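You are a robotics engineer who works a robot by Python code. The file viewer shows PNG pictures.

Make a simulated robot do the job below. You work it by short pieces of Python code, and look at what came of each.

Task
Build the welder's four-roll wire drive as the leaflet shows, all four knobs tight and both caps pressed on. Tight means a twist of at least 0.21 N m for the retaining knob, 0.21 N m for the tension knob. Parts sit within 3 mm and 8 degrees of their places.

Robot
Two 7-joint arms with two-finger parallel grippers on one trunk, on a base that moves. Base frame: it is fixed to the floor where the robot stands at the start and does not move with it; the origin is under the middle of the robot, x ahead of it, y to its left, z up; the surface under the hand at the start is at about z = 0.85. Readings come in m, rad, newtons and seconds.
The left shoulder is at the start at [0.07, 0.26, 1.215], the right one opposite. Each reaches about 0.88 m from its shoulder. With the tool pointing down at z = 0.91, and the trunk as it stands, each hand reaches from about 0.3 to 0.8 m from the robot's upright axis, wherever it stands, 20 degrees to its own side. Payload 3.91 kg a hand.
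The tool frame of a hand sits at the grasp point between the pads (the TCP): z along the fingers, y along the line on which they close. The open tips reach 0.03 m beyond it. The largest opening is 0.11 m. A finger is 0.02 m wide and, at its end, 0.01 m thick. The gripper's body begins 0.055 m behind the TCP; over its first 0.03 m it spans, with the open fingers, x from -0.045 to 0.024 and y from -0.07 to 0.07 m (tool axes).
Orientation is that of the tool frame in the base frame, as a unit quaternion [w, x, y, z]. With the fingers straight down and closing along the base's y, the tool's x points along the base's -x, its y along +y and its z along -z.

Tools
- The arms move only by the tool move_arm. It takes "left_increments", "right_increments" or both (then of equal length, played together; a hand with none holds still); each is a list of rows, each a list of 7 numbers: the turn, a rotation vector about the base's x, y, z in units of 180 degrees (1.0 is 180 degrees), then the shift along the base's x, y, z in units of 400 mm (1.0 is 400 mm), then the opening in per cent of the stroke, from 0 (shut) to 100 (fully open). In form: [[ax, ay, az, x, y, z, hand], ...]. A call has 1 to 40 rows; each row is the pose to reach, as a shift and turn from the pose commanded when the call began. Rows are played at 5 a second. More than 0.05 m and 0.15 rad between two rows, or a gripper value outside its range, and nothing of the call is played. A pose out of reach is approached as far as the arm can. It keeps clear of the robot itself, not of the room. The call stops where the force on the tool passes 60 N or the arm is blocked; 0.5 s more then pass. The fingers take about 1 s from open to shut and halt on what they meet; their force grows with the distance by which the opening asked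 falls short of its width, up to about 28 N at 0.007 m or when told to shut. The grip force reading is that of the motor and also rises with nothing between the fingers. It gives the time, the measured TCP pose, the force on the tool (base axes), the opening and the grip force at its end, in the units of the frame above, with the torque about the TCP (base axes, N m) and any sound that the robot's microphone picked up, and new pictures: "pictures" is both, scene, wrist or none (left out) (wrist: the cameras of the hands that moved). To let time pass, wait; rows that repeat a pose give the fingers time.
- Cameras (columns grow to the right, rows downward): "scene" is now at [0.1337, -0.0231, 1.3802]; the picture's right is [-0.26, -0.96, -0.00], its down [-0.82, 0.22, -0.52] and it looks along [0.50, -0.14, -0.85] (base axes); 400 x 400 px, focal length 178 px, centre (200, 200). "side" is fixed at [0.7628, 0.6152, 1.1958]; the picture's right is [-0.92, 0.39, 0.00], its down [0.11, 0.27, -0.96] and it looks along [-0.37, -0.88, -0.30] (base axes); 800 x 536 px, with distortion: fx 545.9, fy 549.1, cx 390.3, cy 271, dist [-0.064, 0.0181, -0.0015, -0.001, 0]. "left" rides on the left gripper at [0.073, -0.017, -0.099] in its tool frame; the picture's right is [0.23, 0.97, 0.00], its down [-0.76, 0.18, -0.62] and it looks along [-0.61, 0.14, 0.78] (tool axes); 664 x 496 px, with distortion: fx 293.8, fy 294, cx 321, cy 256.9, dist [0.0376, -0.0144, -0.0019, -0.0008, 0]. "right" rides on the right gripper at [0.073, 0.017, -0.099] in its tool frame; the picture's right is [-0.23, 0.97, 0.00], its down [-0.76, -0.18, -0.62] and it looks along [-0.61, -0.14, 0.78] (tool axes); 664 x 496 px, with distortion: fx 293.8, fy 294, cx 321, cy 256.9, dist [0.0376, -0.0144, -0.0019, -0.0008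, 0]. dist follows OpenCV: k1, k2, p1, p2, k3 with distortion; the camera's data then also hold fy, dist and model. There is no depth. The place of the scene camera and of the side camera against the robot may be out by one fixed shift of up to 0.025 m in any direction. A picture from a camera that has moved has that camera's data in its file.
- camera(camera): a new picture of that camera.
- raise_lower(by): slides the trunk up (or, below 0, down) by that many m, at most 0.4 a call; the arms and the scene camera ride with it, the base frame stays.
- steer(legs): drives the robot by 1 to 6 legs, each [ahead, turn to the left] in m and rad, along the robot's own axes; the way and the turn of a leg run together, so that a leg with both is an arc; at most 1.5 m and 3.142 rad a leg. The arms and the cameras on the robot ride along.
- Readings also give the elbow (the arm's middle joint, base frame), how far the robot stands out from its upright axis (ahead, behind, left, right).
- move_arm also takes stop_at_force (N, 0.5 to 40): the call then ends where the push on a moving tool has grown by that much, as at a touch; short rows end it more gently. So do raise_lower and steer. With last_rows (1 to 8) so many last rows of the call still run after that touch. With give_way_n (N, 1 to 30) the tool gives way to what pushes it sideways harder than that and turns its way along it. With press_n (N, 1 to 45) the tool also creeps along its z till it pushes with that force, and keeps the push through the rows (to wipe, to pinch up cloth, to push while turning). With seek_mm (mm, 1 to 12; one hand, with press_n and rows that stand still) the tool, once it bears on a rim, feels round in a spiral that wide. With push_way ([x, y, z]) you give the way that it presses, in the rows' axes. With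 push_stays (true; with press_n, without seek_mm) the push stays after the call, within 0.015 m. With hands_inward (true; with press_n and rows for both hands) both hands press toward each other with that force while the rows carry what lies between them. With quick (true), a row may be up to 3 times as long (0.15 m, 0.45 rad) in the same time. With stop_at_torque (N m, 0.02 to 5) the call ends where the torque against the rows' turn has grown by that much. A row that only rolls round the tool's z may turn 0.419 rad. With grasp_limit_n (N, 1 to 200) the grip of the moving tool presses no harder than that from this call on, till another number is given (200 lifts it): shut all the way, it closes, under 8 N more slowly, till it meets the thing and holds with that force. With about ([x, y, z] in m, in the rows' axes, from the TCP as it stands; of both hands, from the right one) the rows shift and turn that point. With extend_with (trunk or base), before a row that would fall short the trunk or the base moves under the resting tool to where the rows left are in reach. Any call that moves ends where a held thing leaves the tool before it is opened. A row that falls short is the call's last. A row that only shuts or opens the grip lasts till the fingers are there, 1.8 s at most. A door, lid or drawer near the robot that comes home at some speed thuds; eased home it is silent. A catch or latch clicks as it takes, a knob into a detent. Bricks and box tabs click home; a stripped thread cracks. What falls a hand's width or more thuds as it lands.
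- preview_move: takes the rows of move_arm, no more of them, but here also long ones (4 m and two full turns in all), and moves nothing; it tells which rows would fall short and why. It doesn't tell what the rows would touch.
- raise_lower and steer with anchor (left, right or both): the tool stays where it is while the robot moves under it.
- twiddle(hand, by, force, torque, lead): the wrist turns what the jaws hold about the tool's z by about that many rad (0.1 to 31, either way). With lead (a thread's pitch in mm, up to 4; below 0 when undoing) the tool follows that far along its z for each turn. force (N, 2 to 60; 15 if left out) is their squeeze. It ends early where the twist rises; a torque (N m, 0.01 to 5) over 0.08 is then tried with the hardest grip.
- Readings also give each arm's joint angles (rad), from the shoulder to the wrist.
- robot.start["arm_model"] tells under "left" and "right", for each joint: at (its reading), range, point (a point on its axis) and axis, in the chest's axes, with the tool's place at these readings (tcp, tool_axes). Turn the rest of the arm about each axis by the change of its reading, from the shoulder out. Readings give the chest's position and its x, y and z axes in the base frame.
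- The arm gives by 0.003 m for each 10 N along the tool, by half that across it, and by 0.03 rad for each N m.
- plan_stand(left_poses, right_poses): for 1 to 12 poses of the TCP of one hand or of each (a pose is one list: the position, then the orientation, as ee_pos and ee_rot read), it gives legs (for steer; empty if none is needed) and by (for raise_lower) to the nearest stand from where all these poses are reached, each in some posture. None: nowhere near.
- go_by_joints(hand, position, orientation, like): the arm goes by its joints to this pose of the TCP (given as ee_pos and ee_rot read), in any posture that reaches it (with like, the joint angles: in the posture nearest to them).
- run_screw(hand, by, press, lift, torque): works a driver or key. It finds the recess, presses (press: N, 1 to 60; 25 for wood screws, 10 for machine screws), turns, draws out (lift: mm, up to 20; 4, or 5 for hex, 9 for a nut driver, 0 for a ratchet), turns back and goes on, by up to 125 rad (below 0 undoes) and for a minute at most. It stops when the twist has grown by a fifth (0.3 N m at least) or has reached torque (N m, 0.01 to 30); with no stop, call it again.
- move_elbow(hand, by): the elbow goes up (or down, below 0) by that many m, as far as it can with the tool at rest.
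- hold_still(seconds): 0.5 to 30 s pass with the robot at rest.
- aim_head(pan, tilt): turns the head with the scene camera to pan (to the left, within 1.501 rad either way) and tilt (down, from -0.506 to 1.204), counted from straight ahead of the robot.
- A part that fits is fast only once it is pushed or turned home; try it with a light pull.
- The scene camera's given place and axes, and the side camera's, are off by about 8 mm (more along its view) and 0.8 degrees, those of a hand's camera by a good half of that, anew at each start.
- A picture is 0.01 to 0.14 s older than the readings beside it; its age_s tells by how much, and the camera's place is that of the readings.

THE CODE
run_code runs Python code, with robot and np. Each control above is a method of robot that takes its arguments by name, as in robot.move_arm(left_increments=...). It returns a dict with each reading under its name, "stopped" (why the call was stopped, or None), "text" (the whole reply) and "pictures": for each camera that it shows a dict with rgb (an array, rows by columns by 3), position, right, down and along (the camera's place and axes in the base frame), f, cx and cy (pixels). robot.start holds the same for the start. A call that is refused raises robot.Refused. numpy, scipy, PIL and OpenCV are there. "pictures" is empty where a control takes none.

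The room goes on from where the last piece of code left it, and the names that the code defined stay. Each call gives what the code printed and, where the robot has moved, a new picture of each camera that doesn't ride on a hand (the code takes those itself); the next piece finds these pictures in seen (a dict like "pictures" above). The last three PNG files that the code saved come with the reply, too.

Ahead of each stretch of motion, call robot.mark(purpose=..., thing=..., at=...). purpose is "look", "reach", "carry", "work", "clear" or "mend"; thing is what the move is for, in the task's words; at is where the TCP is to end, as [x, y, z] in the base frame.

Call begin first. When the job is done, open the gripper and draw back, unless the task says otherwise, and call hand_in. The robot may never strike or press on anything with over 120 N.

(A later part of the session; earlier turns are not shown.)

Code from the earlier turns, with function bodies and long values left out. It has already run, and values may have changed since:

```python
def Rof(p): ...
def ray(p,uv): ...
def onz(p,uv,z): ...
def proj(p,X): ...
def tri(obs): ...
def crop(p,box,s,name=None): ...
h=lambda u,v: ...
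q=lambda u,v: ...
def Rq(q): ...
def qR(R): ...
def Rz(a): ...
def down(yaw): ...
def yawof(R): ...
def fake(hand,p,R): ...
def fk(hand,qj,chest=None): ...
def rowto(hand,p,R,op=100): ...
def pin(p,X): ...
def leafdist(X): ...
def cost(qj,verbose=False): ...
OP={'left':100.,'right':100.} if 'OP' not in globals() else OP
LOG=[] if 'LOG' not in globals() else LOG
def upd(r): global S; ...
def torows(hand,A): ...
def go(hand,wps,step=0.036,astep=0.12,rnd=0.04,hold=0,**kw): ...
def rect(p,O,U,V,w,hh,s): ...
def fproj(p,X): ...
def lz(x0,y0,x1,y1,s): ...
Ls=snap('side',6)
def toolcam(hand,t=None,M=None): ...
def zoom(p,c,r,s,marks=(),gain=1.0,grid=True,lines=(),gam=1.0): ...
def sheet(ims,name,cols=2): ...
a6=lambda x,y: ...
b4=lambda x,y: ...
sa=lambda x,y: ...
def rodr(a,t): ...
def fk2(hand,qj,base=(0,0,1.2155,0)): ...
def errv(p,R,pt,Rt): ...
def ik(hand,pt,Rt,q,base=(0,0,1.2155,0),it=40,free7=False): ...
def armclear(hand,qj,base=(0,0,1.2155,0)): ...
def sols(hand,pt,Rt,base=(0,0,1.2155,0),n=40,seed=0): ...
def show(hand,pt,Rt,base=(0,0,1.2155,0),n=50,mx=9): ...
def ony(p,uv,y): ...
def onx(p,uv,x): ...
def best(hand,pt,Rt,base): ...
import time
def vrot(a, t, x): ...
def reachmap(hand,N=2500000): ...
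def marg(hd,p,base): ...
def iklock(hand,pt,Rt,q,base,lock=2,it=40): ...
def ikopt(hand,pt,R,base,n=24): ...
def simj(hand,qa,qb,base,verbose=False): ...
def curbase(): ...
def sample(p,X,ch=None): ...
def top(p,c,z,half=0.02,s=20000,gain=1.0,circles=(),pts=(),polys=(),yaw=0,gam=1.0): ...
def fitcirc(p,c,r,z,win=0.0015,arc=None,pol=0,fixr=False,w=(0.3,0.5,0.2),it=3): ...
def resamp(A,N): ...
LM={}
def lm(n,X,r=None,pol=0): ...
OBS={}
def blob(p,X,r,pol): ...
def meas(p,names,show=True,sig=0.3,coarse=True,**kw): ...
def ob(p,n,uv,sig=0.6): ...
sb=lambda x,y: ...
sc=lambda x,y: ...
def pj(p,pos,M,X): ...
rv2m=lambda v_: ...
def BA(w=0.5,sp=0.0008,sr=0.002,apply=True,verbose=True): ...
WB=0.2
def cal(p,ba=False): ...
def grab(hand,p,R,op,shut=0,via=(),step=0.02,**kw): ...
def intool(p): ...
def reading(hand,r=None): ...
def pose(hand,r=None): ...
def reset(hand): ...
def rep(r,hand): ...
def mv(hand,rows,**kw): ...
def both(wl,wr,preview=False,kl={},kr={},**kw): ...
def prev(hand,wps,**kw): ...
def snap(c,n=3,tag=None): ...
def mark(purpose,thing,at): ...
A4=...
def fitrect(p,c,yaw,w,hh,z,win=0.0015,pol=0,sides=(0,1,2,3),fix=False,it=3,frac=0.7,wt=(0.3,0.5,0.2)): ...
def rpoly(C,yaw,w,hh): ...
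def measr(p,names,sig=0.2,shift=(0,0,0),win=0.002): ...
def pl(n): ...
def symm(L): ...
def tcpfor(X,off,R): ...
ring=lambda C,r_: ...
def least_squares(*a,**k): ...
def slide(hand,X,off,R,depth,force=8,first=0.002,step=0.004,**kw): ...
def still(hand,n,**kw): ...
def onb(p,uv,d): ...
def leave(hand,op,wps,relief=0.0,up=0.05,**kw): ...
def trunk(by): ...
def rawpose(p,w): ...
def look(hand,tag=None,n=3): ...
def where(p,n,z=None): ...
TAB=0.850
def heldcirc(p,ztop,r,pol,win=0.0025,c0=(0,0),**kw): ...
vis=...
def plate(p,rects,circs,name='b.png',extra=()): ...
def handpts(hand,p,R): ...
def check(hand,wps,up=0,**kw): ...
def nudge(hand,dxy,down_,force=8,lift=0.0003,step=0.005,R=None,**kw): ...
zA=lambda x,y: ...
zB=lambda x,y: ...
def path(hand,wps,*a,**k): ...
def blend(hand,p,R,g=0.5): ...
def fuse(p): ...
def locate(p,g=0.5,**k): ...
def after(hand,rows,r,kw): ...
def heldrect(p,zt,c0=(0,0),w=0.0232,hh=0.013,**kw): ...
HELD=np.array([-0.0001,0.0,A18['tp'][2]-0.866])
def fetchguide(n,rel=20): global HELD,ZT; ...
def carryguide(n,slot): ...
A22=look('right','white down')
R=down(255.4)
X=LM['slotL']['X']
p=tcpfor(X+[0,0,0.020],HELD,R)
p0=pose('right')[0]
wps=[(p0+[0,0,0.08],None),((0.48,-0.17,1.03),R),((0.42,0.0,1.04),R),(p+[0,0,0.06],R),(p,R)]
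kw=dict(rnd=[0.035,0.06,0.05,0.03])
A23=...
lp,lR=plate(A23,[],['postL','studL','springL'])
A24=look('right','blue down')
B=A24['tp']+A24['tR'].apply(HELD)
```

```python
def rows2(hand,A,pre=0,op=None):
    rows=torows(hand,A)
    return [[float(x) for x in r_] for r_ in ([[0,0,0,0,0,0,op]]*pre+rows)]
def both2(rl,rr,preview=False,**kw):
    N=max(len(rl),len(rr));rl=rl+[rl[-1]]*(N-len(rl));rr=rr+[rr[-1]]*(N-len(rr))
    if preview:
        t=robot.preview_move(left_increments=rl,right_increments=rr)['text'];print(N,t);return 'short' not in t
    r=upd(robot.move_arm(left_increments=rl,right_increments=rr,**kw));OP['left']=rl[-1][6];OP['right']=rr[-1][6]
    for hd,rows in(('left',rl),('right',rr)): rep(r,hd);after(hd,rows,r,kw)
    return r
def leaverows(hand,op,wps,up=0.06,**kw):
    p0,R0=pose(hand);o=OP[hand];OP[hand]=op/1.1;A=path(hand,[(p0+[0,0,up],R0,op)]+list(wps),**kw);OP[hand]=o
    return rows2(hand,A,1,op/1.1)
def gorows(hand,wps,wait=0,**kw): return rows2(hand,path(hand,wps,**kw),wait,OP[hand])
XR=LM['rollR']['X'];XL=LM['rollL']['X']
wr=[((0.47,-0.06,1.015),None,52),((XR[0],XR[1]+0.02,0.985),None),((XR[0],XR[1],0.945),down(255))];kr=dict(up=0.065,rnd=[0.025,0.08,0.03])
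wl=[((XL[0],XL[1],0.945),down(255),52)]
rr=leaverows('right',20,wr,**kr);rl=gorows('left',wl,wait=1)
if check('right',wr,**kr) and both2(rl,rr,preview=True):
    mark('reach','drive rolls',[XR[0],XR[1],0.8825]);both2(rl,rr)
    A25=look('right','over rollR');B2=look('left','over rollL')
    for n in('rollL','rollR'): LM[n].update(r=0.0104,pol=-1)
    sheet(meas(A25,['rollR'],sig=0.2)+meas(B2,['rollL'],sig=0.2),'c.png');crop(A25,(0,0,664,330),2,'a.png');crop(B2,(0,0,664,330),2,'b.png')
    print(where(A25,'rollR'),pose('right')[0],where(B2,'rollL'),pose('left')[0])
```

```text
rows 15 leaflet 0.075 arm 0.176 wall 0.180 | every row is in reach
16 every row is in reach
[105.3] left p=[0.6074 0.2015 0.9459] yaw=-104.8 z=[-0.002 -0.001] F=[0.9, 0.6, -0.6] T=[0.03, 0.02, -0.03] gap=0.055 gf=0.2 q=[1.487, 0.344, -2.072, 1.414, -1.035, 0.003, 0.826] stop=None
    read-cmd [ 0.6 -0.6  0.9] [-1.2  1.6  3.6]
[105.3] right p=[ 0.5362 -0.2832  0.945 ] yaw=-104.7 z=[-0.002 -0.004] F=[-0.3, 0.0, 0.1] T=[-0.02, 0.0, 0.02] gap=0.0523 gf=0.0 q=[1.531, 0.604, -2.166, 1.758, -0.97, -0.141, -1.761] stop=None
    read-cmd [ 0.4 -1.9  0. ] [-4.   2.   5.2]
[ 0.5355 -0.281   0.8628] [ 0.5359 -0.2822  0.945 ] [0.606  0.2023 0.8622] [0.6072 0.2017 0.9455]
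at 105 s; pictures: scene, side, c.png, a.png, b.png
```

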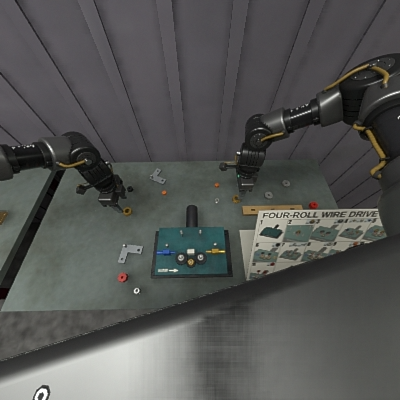

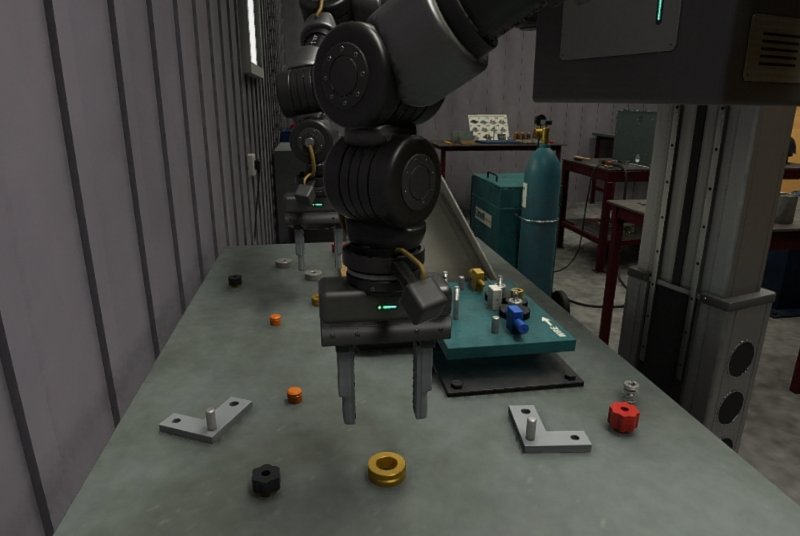

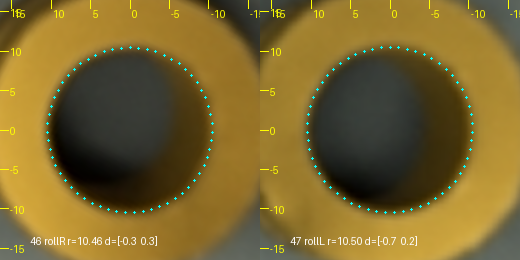

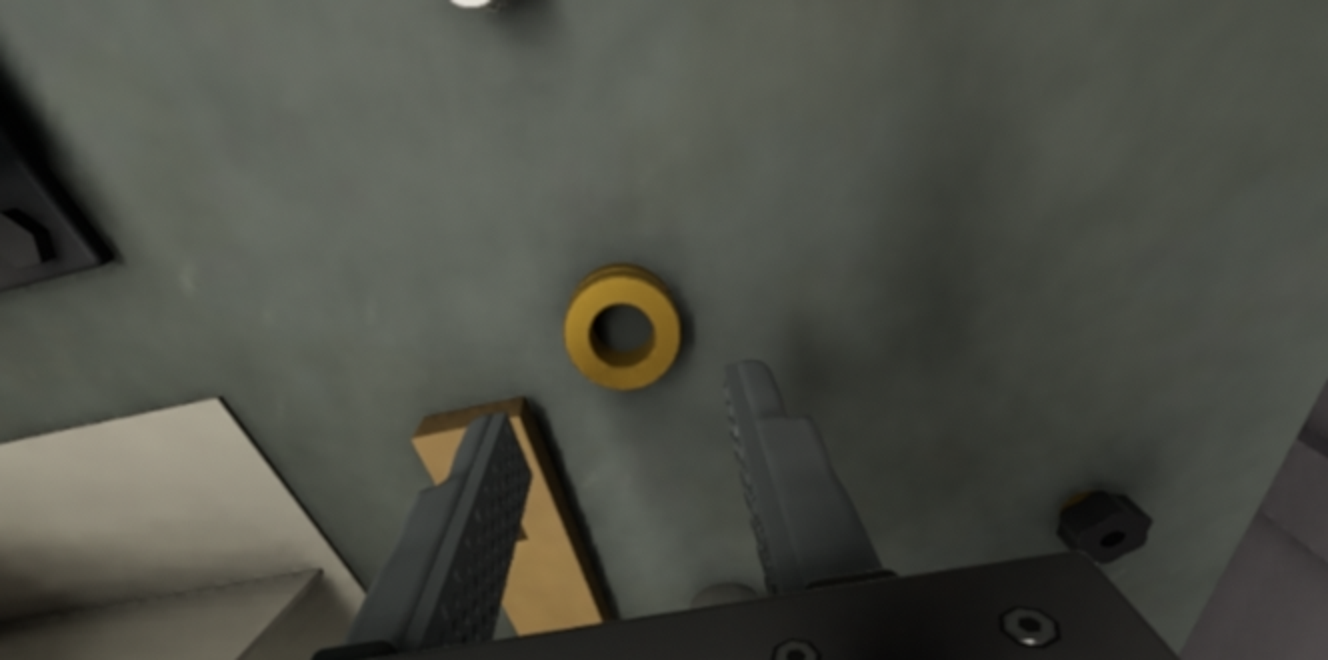

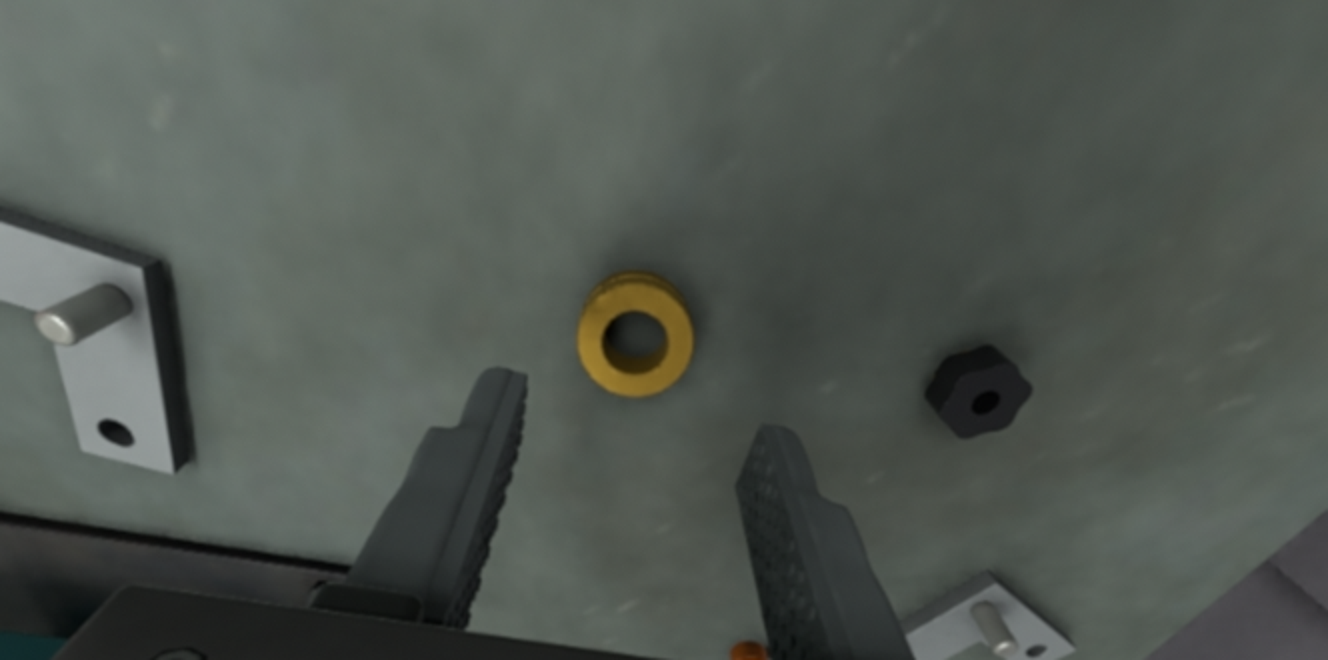

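```python
for n in('knobL','knobR'): LM[n].update(r=0.0042,pol=-1)
ims=meas(B2,['armNp','knobL','armFs'],sig=0.25)+meas(A25,['knobR'],sig=0.25);sheet(ims,'a.png',4)
for k in [k for k in OBS if k[1] in('brass','white','blue')]: OBS.pop(k)
for k in [k for k in OBS if k[1]=='shaft' and LOG[k[0]] is not A4]: OBS[k]=(OBS[k][0],0.8)
old={n:L['X'].copy() for n,L in LM.items()}
t0=time.time();BA(WB,sp=0.0007,sr=0.0015);print(time.time()-t0)
d=LM['slotL']['X']-LM['slotR']['X'];PY=np.degrees(np.arctan2(-d[0],d[1]));print(PY,LM['slotC']['X'])
for n in ['slotL','shaft','postL','pivL','studL','cFL']: print(n,pl(n))
for n,L in LM.items(): print(n,L['X'],((L['X']-old[n])*1000).round(1))
```

```text
w 0.2 cost 55.8 n 370 L [ 1.2  0.4  3.2 -2.9 -2.6  1.8] R [-1.3  4.1 -0.4 -3.6  0.5 -9.5] pad [-0.36  0.99 -0.02 -0.02] sd [0.3 0.2 0.6 0.7 1.1 0.9]
1 right [-0.1  0.1  0.1 -0.5  0.2 -0.2] rms 0.16 {}
3 left [-0.  -0.2  0.8  0.4 -0.1  0.7] rms 0.21 {}
4 side [10.4  0.5 -0.1  1.2 -2.4  2.9] rms 0.21 {}
5 scene [-3.   7.  15.5 10.7 25.3 -8.1] rms 0.21 {}
6 right [ 0.6  0.2  0.3 -0.7 -1.2  1.7] rms 0.09 {}
7 left [-0.1  0.7  0.8  0.   0.5 -0.9] rms 0.09 {}
8 right [ 0.   0.1  0.1 -0.  -0.1  0.6] rms 0.05 {}
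9 right [ 0.2  0.6 -0.2  0.1 -0.  -0. ] rms 0.04 {}
10 left [-0.5  0.3  0.   0.8  0.1 -0.5] rms 0.41 {'cFL': [1.5, -0.1]}
12 right [ 0.7 -0.9  0.2  0.1 -0.2  0.6] rms 0.11 {}
13 right [-0.1  0.7 -0.2 -0.7  0.   0.7] rms 0.09 {}
15 right [-0.3  0.  -0.1 -0.2  0.5 -2.9] rms 0.07 {}
17 right [-0.3  0.   0.   0.1  0.   0.1] rms 0.04 {}
19 right [-0.3 -0.4  0.  -0.2  0.2  0.2] rms 0.01 {}
22 right [-0.  -0.1  0.1  0.6 -0.3  0.6] rms 0.07 {}
23 right [-0.   0.2 -0.5  0.3 -0.2 -0.1] rms 0.09 {}
25 right [-0.1 -0.1 -0.  -0.   0.   0. ] rms 0.0 {}
27 right [ 0.3  0.   0.3 -0.4  0.2  0.3] rms 0.06 {}
28 right [ 0.3 -0.4  0.  -0.5 -0.3  0.3] rms 0.05 {}
29 right [-0.2  0.6  0.5 -0.8 -0.  -0.3] rms 0.08 {}
32 right [ 0.2 -0.1 -0.4 -0.1  0.3 -0. ] rms 0.32 {}
34 right [ 0.6  0.4 -0.   0.  -0.1 -0.3] rms 0.02 {}
38 right [-0.6 -0.1 -0.7 -0.1 -0.  -0.6] rms 0.06 {}
39 right [-0.4 -0.3  1.   0.1 -0.1  0. ] rms 0.03 {}
43 right [-0.   0.  -0.3  0.5  0.  -0.1] rms 0.08 {}
46 right [ 0.2 -0.1 -0.4  0.3  0.2  0.1] rms 0.03 {}
47 left [ 0.4 -0.4 -0.4 -0.1 -0.6 -0.3] rms 0.02 {}
14.348883628845215
-14.666062940250793 [ 0.3441 -0.0222  0.9039]
slotL [-85.19  -0.04   0.01]
shaft [  0.01 -34.06  23.79]
postL [-34.1  -19.    37.91]
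pivL [-87.16  26.89  21.91]
studL [-34.11  67.17  48.36]
cFL [-126.2    99.66   -0.09]
pinion [ 0.4879 -0.6555  0.875 ] [0.2 0.3 0.1]
proll1 [ 0.5124 -0.4279  0.8629] [0.2 0.4 0.1]
proll2 [ 0.5503 -0.5369  0.8628] [0.3 0.3 0. ]
carrier1 [ 0.59   -0.6326  0.872 ] [0.3 0.3 0.2]
redR [ 0.4086 -0.5874  0.8756] [0.2 0.3 0.1]
rollR [ 0.5359 -0.2809  0.8631] [0.1 0.5 0.3]
rollL [0.6065 0.2022 0.8627] [-0.3  0.1  0.5]
cap1 [0.6571 0.03   0.8632] [-0.1  0.3  0.4]
redL [0.3365 0.234  0.8749] [-0.2 -0.   0.5]
armNp [0.4228 0.172  0.8588] [-0.2 -0.   0.5]
armNs [0.4057 0.236  0.859 ] [-0.2  0.   0.4]
springR [ 0.548  -0.1904  0.8705] [0.  0.3 0.4]
armFp [0.729  0.0262 0.8592] [-0.1  0.4  0.4]
armFs [0.7939 0.0399 0.8594] [-0.   0.5  0.3]
studR [ 0.4004 -0.0722  0.9522] [0.  0.1 0.6]
studL [ 0.4177 -0.0062  0.9522] [-0.   0.1  0.6]
pivL [0.3922 0.0553 0.9258] [-0.1  0.1  0.3]
carrier2 [ 0.7087 -0.2554  0.8721] [0.1 0.6 0.4]
cap2 [ 0.6311 -0.2184  0.8628] [0.1 0.4 0.3]
cFL [0.4724 0.0747 0.9038] [0.1 0.1 0.5]
cFR [ 0.409  -0.1685  0.9038] [0.4 0.2 0.6]
cNL [0.3084 0.1162 0.904 ] [-0.1  0.   0.4]
knobL [0.7193 0.1811 0.8691] [-0.   1.1  0.7]
knobR [ 0.6671 -0.4397  0.8692] [0.2 0.2 0.6]
pivR [ 0.348  -0.1132  0.9258] [0.1 0.1 0.3]
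postL [0.3343 0.0156 0.9418] [-0.   0.   0.4]
postR [ 0.317  -0.0504  0.9418] [0.  0.1 0.4]
shaft [ 0.3111 -0.0136  0.9277] [0.2 0.  0.9]
slotC [ 0.3441 -0.0222  0.9039] [-0.1  0.1  0.4]
slotL [0.3656 0.0602 0.9039] [-0.1  0.   0.4]
slotR [ 0.3225 -0.1046  0.9039] [0.  0.2 0.4]
springL [0.2801 0.1896 0.871 ] [-0.1 -0.1  0.6]
brass [ 0.4172 -0.4919  0.896 ] [0. 0. 0.]
white [ 0.4388 -0.4098  0.896 ] [0. 0. 0.]
blue [ 0.4604 -0.3277  0.896 ] [0. 0. 0.]
at 105 s; pictures: a.png
```

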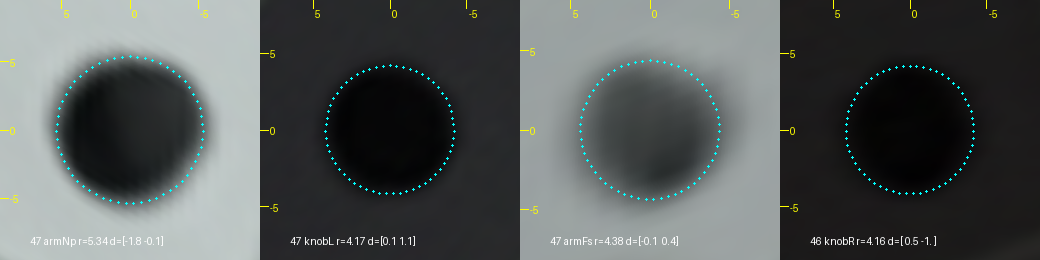

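```python
def grabrows(hand,p,R,shut=0,step=0.02,n=None):
    A=path(hand,[(p,R)],step=step);rows=rows2(hand,A);rows.append(rows[-1]);return rows
def grab2(pl_,Rl,pr_,Rr_):
    rl=grabrows('left',pl_,Rl);rr=grabrows('right',pr_,Rr_);N=max(len(rl),len(rr))
    rl=rl+[rl[-1]]*(N-len(rl));rr=rr+[rr[-1]]*(N-len(rr));return both2(rl+[rl[-1][:6]+[0.]],rr+[rr[-1][:6]+[0.]])
def target(p,n):
    """part's place in the frame of the tracked hand pose"""
    d={k:v_ for k,v_ in p.items() if k!='ba'};return onz(cal(d),OBS[p['i'],n][0],LM[n]['X'][2])
XR=target(A25,'rollR');XL=target(B2,'rollL');print(XR,XL)
grab2(np.r_[XL[:2],0.8828],down(255),np.r_[XR[:2],0.8828],down(255))
A26=look('right','rollR gripped');B3=look('left','rollL gripped')
ZTR=0.863-A26['tp'][2];ZTL=0.863-B3['tp'][2]
xr,I=heldcirc(A26,ZTR,0.0105,-1);xl,J=heldcirc(B3,ZTL,0.0105,-1);sheet([J,I],'a.png')
```

```text
[ 0.5356 -0.2809  0.8631] [0.6061 0.2025 0.8627]
[108.0] left p=[0.6053 0.204  0.8834] yaw=-105.0 z=[-0.002 -0.001] F=[-0.3, -1.1, 0.2] T=[0.02, 0.01, -0.01] gap=0.0351 gf=27.9 q=[1.361, 0.304, -2.1, 1.265, -0.951, -0.023, 0.744] stop=None
    left_mean force : [-0.04, -0.01, 0.14]
    read-cmd [-0.8  1.5  0.6] [-1.2  1.6  0.8]
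[108.0] right p=[ 0.5363 -0.2815  0.8822] yaw=-105.3 z=[0. 0.] F=[-0.2, 0.2, 1.2] T=[-0.02, -0.03, 0.02] gap=0.0353 gf=28.1 q=[1.367, 0.576, -2.124, 1.6, -0.909, -0.188, -1.866] stop=None
    right_mean force : [-0.04, 0.01, -0.05]
    read-cmd [ 0.7 -0.6 -0.6] [-0.   0.  -4.8]
held [  1.18   0.05 -19.5 ] r 10.37 e 0.06
held [ -0.92   0.11 -20.19] r 10.39 e 0.05
at 108 s; pictures: scene, side, a.png
```

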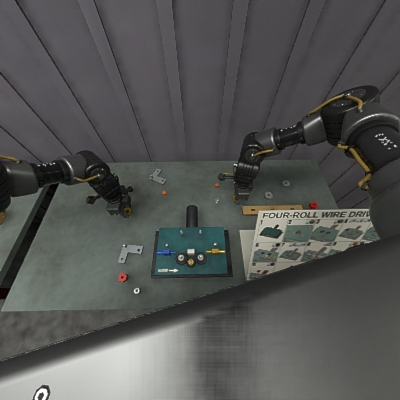

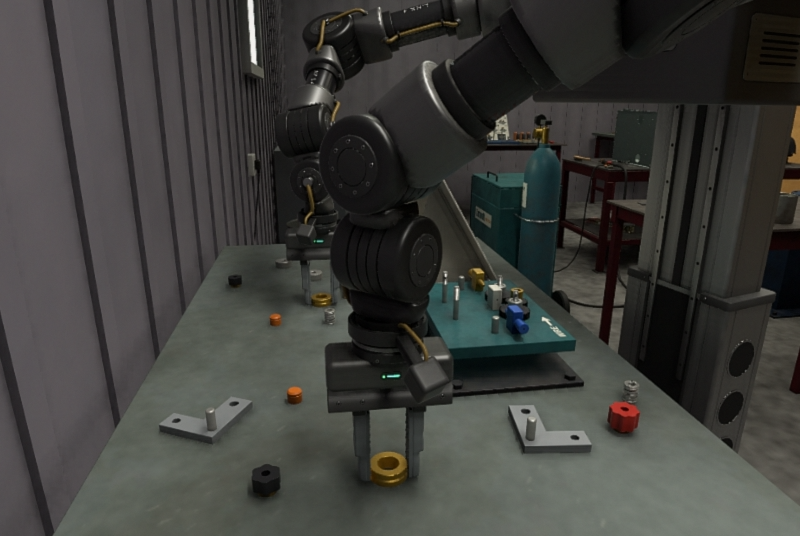

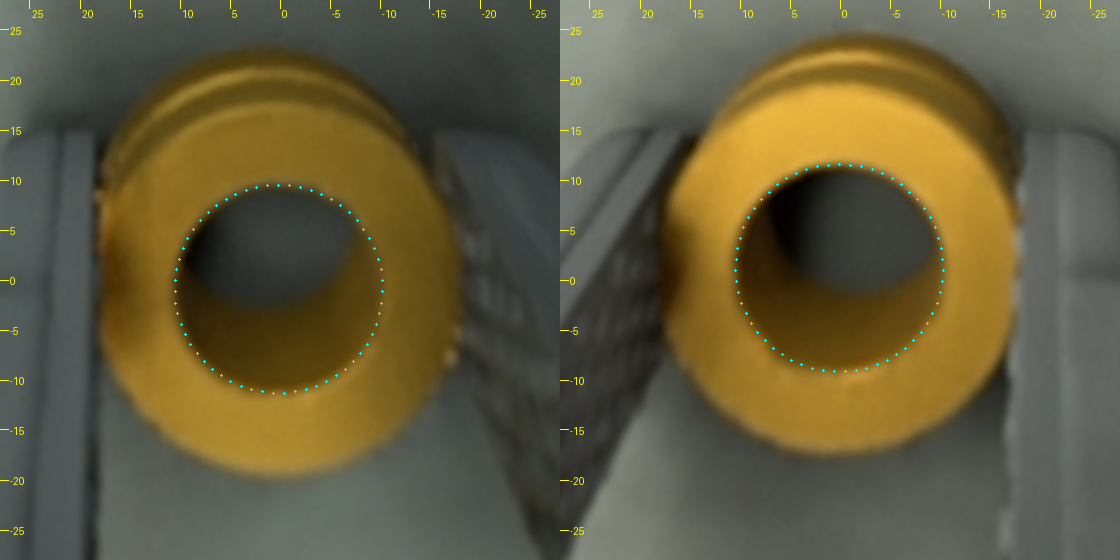

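```python
def depthfix(p,zt,r_true,pol,c0,**kw):
    t=intool(p);C,r_,e=fitcirc(t,(c0[0],-c0[1]),r_true,zt,pol=pol,win=0.0012,**kw);o=t['position'];C2=o+(C-o)*r_true/r_;print('outer r',round(r_*1000,2),'->',(C2*1000).round(2));return np.array([C2[0],-C2[1]]),C2[2]
a_,zr=depthfix(A26,ZTR,0.018,1,xr,arc=[(-50,50),(130,230)]);b_,zl=depthfix(B3,ZTL,0.018,1,xl,arc=[(-50,50),(130,230)])
HR=np.r_[(xr+a_)/2,A26['tp'][2]-TAB];HL=np.r_[(xl+b_)/2,B3['tp'][2]-TAB];print(HR,HL)
ZP=LM['slotC']['X'][2]
R=down(255);X=np.r_[LM['postL']['X'][:2],ZP+0.024];p=tcpfor(X+[0,0,0.006],HL,R);p0=pose('left')[0]
wl=[(p0+[0,0,0.08],None),((0.42,0.08,1.02),None),(p+[0,0,0.05],R),(p,R)];kl=dict(rnd=[0.04,0.06,0.025])
p1=pose('right')[0];wr=[(p1+[0,0,0.07],None),((0.52,-0.25,1.0),None)]
rl=gorows('left',wl,**kl);rr=gorows('right',wr,step=0.02)
if both2(rl,rr,preview=True):
    mark('carry','drive roll',p-[0,0,0.02]);both2(rl,rr)
    B4=look('left','roll at hubL');crop(B4,(0,0,664,330),2,'a.png')
    print(vis(B4,['pivL','postL','studL','studR','shaft','armNp','armNs','redL','springL','cFL','cNL']))
```

```text
outer r 18.41 -> [  2.8   -0.35 -16.86]
outer r 18.61 -> [  1.67   0.56 -16.37]
[0.002  0.0002 0.0325] [ 0.0004 -0.0003  0.0332]
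15 every row is in reach
[111.7] left p=[0.3331 0.014  0.967 ] yaw=-105.1 z=[-0.001  0.002] F=[-0.2, 0.4, -1.2] T=[0.02, -0.03, 0.0] gap=0.0351 gf=28.1 q=[1.459, -0.173, -2.051, 2.122, -1.225, -0.33, 2.0] stop=None
    read-cmd [-1.4 -1.2 -0.1] [ 1.6  1.2 -2. ]
[111.7] right p=[ 0.5195 -0.2484  1.0005] yaw=-105.3 z=[0.    0.003] F=[-0.9, 0.0, 0.0] T=[-0.01, 0.02, 0.01] gap=0.0353 gf=27.7 q=[1.607, 0.6, -2.037, 1.934, -1.14, -0.124, -1.576] stop=None
    read-cmd [-0.5  1.6  0.5] [ 2.5 -0.7 -3.2]
[('pivL', [452.0, 116.0]), ('postL', [321.0, 220.0]), ('studL', [493.0, 264.0]), ('studR', [430.0, 345.0]), ('shaft', [282.0, 251.0]), ('armNp', [533.0, -244.0]), ('armNs', [-80.0, 1767.0]), ('redL', [379.0, 2933.0]), ('springL', [161.0, -265.0]), ('cFL', [633.0, 47.0]), ('cNL', [238.0, -76.0])]
at 112 s; pictures: scene, side, a.png
```

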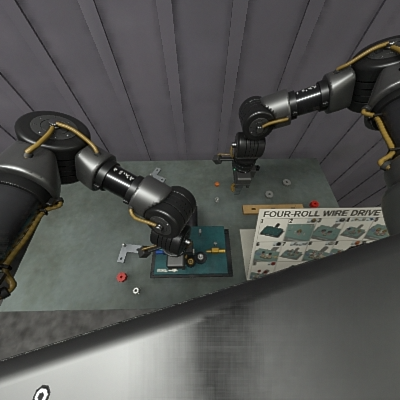

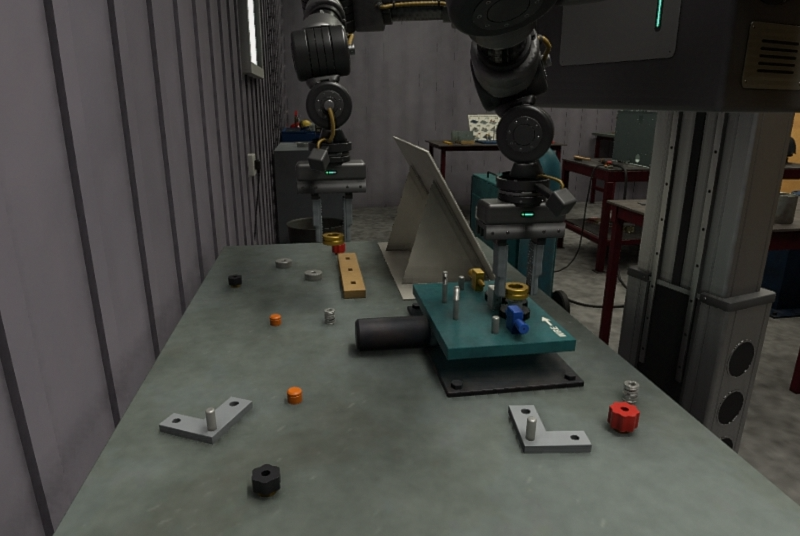

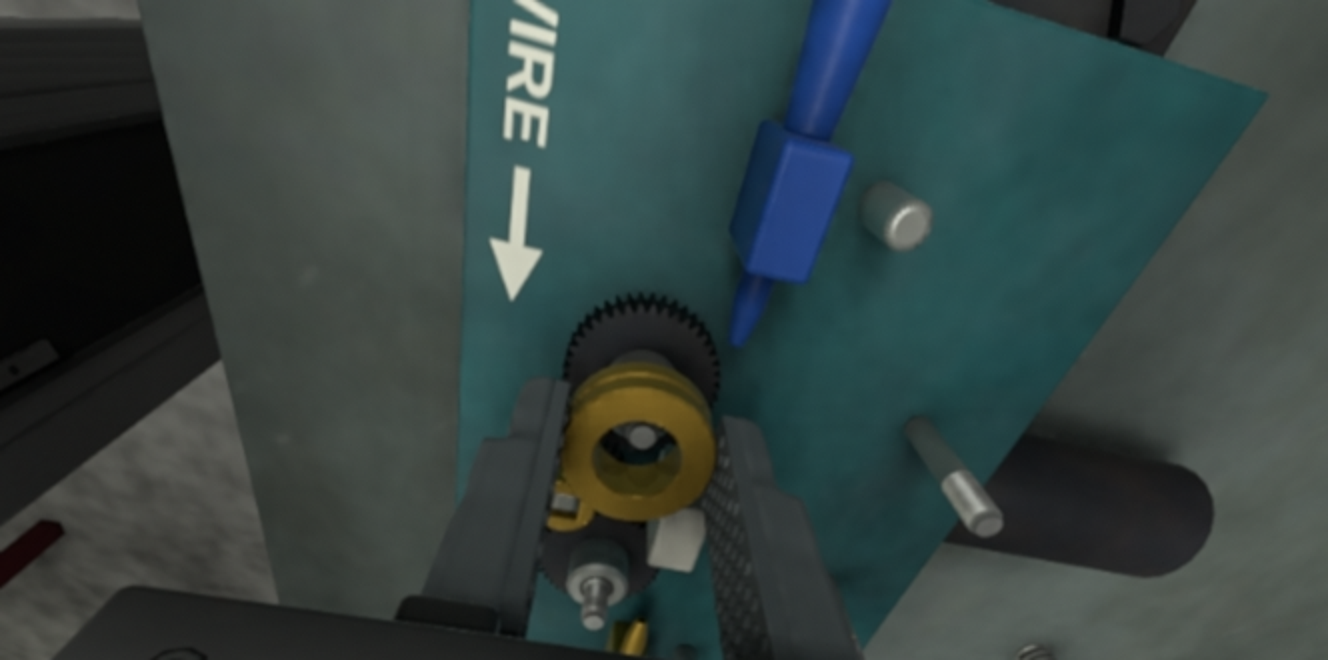

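```python
xl2,J=heldcirc(B4,ZTL,0.0105,-1,arc=[(-80,80),(100,260)]);J.save('a.png')
HL[:2]=[-0.0008,-0.0001];HR[:2]=[0.0012,0.0]
ob(B4,'cFL',h(1267,94),0.5)
lp,lR=plate(B4,[],['pivL','studL','postL','postR'])
print('offset mm',(lp+lR.apply(HL)-X)*1000,yawof(lR),(pose('left')[0]+R.apply(HL)-X)*1000)
s10=snap('side',4);cs=cal(Ls);B=lp+lR.apply(HL)
zoom(s10,fproj(cs,B)[0],25,16,gain=1.8,lines=[fproj(cs,ring(B,0.018)),fproj(cs,ring(B+[0,0,0.013],0.018)),fproj(cs,ring(X,0.01))]).save('c.png')
```

```text
held [ -1.31   0.16 -20.19] r 10.68 e 0.09
located-cmd [-0.28 -1.12 -0.32  0.74 -0.5   2.54] res {'cFL': [1.8, -2.2], 'pivL': [-0.3, 0.3], 'studL': [-0.2, -0.1], 'postL': [0.2, -0.0], 'postR': [0.1, 0.1]}
offset mm [-1.3832 -2.9961  5.617 ] -104.98617854094687 [-0.862  -2.2573  5.8028]
at 112 s; pictures: a.png, b.png, c.png
```

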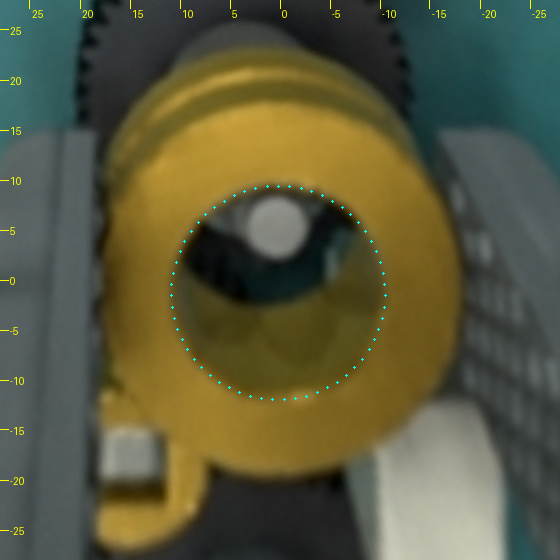

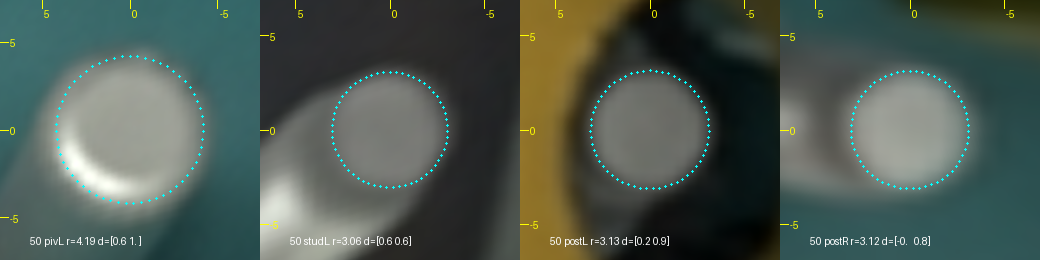

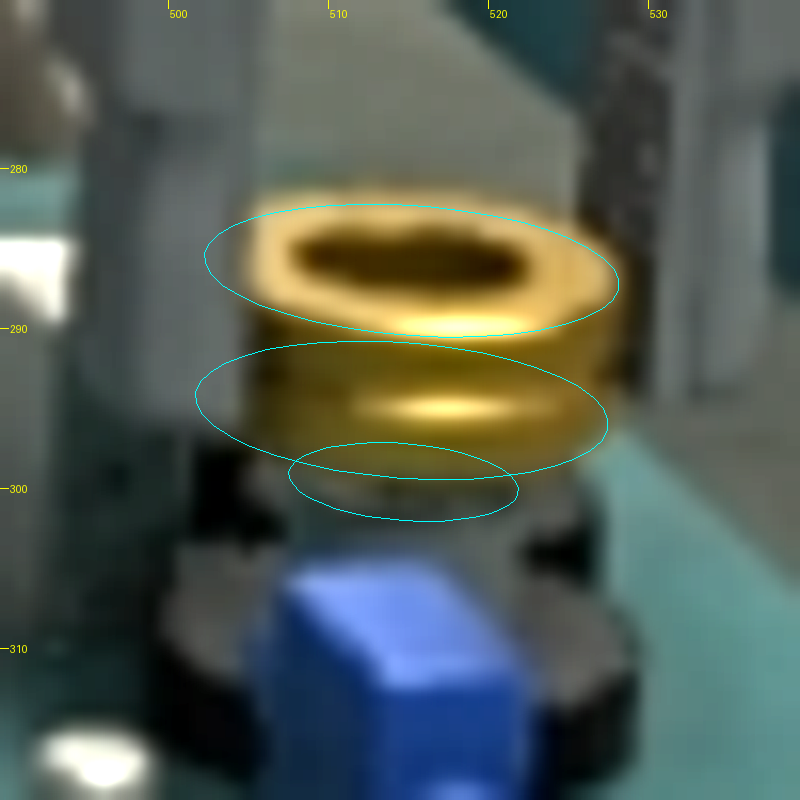

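```python
OBS.pop((B4['i'],'cFL'));OBS.pop((B4['i'],'pivL'));HL[:2]=[-0.0005,-0.0001];HR[:2]=[0.0015,0.0]
lp,lR=locate(B4,g=0.6);print((lp+lR.apply(HL)-X)*1000)
r=slide('left',X,HL,R,0.017,first=0.002)
B5=look('left','rollL down')
lp,lR=plate(B5,[],['studL','postL','postR'])
B=lp+lR.apply(HL);print('offset mm',(B-X)*1000,'over plate',(B[2]-ZP)*1000)
crop(B5,(100,40,560,330),3,'a.png');crop(snap('side'),(440,230,580,370),6,'c.png')
```

```text
located-cmd [-0.15 -1.16 -0.48 -0.21  0.44  0.65] res {'studL': [-0.0, -0.1], 'postL': [-0.1, 0.0], 'postR': [0.1, 0.2]}
[-1.2023 -2.7805  5.4599]
[112.9] left p=[0.3354 0.016  0.961 ] yaw=-105.0 z=[-0.002 -0.001] F=[0.3, -0.7, 1.4] T=[0.01, 0.04, -0.04] gap=0.0351 gf=28.2 q=[1.447, -0.164, -2.059, 2.112, -1.22, -0.34, 1.981] stop=stopped in row 4 (left hand): the force on the tool changed by as much as was asked; the commanded pose now lies on the row's line, as far along as the tool got
    stopped in row 4 (left hand) : the force on the tool changed by as much as was asked; the commanded pose now lies on the row's line, as far along as the tool got
    (cmd reset; read-cmd [ 0.9 -0.1 16.9] )
located-cmd [ 0.15 -0.13 -0.2  -0.21  0.18  0.12] res {'studL': [-0.0, -0.0], 'postL': [0.0, -0.1], 'postR': [0.1, 0.1]}
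offset mm [ 0.9475 -0.366  -0.2907] over plate 23.709320550648005
at 113 s; pictures: scene, side, b.png, a.png, c.png
```

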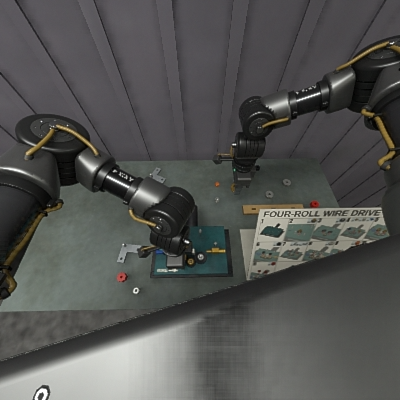

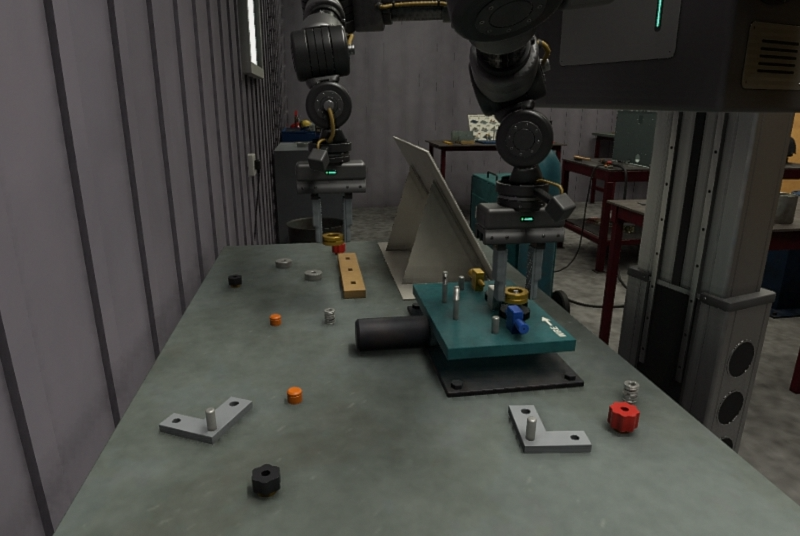

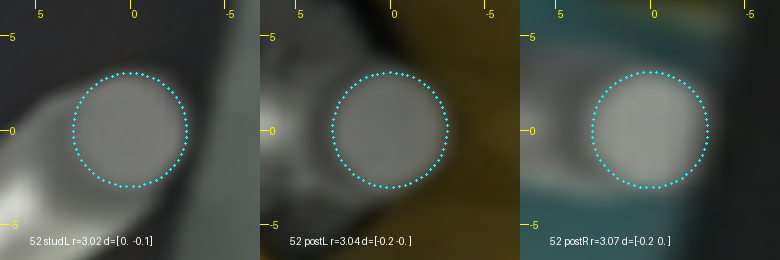

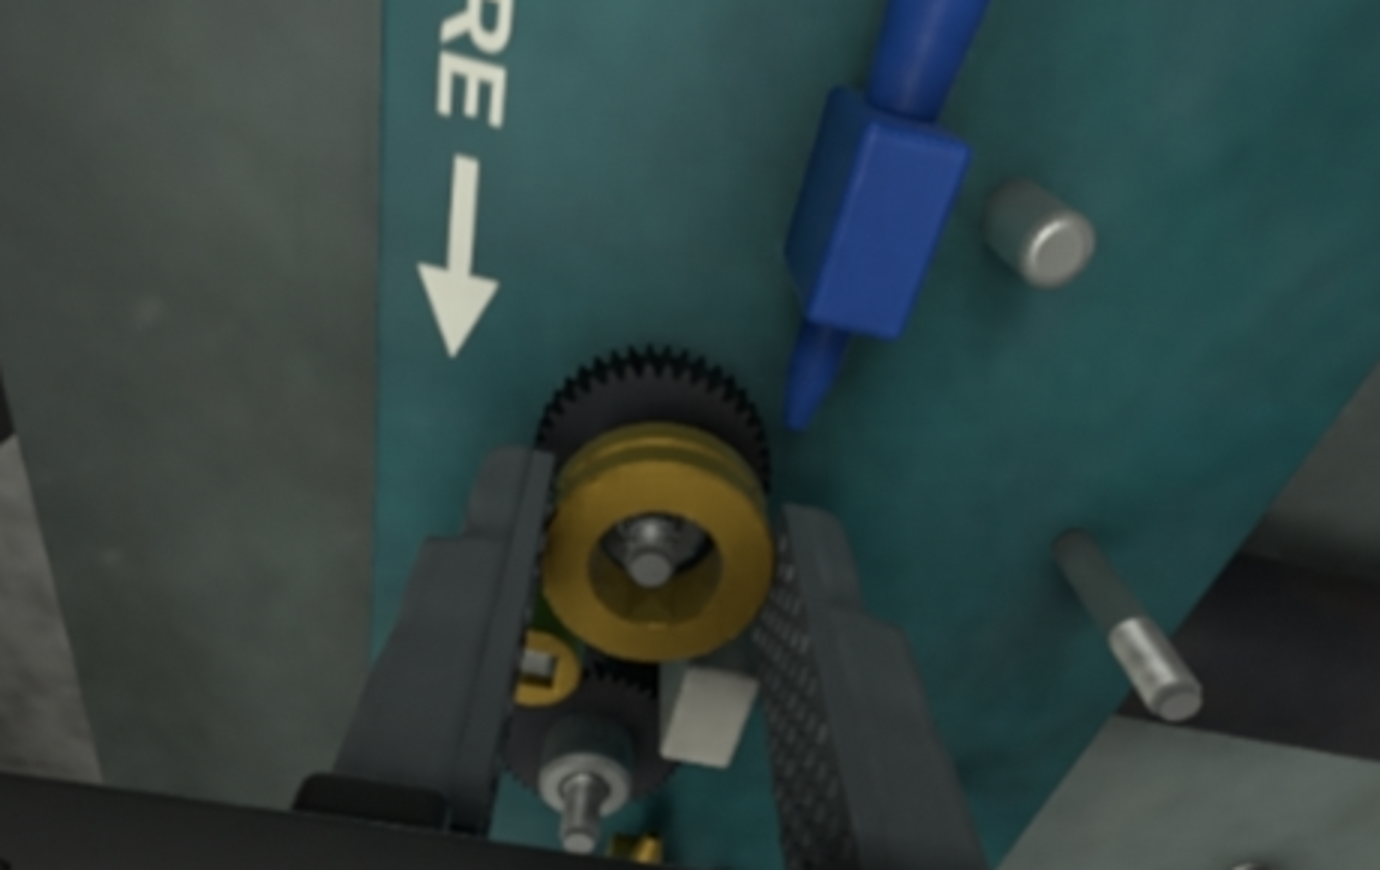

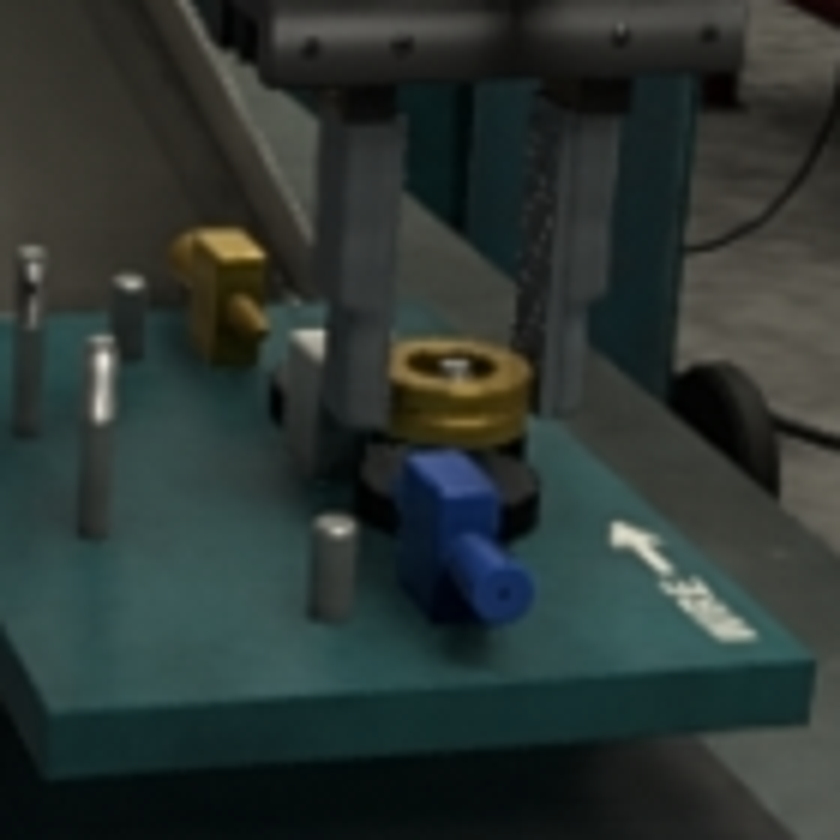

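```python
c=cal(B5,True);zt=LM['postL']['X'][2]
C1,r1,_=fitcirc(c,LM['postL']['X'],0.003,zt,pol=1,win=0.001)
C2,r2,_=fitcirc(c,B,0.0105,zt,pol=-1,win=0.0012);C3,r3,_=fitcirc(c,B,0.018,zt,pol=1,win=0.001,arc=[(210,300),(20,130)])
C4,r4,_=fitcirc(c,LM['postL']['X'],0.0205,ZP+0.010,pol=0,win=0.002,arc=[(20,130)])
print((C2-C1)*1000,r2,(C3-C1)*1000,r3,(C4-C1)*1000,r4)
top(c,C1,zt,half=0.03,s=16000,gain=1.8,circles=[(C1,r1),(C2,r2),(C3,r3),(np.r_[C1[:2],ZP+0.01],0.022),(np.r_[C1[:2],ZP+0.024],0.0055)]).save('a.png')
```

```text
[ 0.7099 -0.2707  0.    ] 0.010582217919612323 [ 0.9408 -0.0027  0.    ] 0.018500332695958455 [ -1.2427  -3.7774 -27.9146] 0.025457388416560353
at 113 s; pictures: a.png
```

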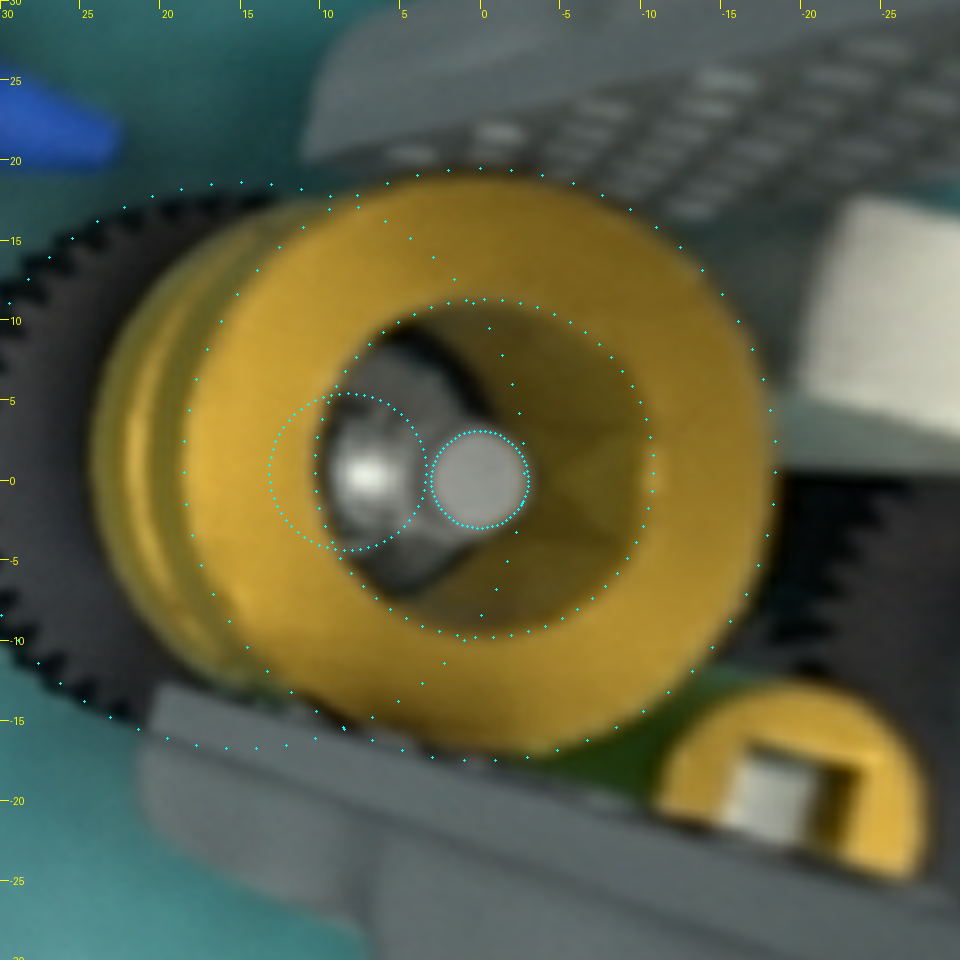

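```python
r=nudge('left',(-0.0009,0.0002),0.017)
B6=look('left','rollL down')
lp,lR=plate(B6,[],['postL'])
B=lp+lR.apply(HL);print('offset mm',(B-X)*1000,'over plate',(B[2]-ZP)*1000)
crop(B6,(100,40,560,330),3,'a.png');crop(snap('side'),(440,230,580,370),6,'c.png')
```

```text
[114.8] left p=[0.3354 0.017  0.947 ] yaw=-105.0 z=[-0.002 -0.001] F=[0.2, 0.2, 0.8] T=[-0.02, 0.0, 0.03] gap=0.0351 gf=27.7 q=[1.415, -0.159, -2.08, 2.084, -1.211, -0.368, 1.951] stop=stopped in row 6 (left hand): the force on the tool changed by as much as was asked; the commanded pose now lies on the row's line, as far along as the tool got
    stopped in row 6 (left hand) : the force on the tool changed by as much as was asked; the commanded pose now lies on the row's line, as far along as the tool got
    (cmd reset; read-cmd [1.3 0.9 3.1] )
located-cmd [-0.41 -0.05  0.06 -0.    0.   -0.  ] res {'postL': [-0.0, 0.0]}
offset mm [  0.1263   0.8332 -13.7358] over plate 10.264171112857268
at 115 s; pictures: scene, side, b.png, a.png, c.png
```

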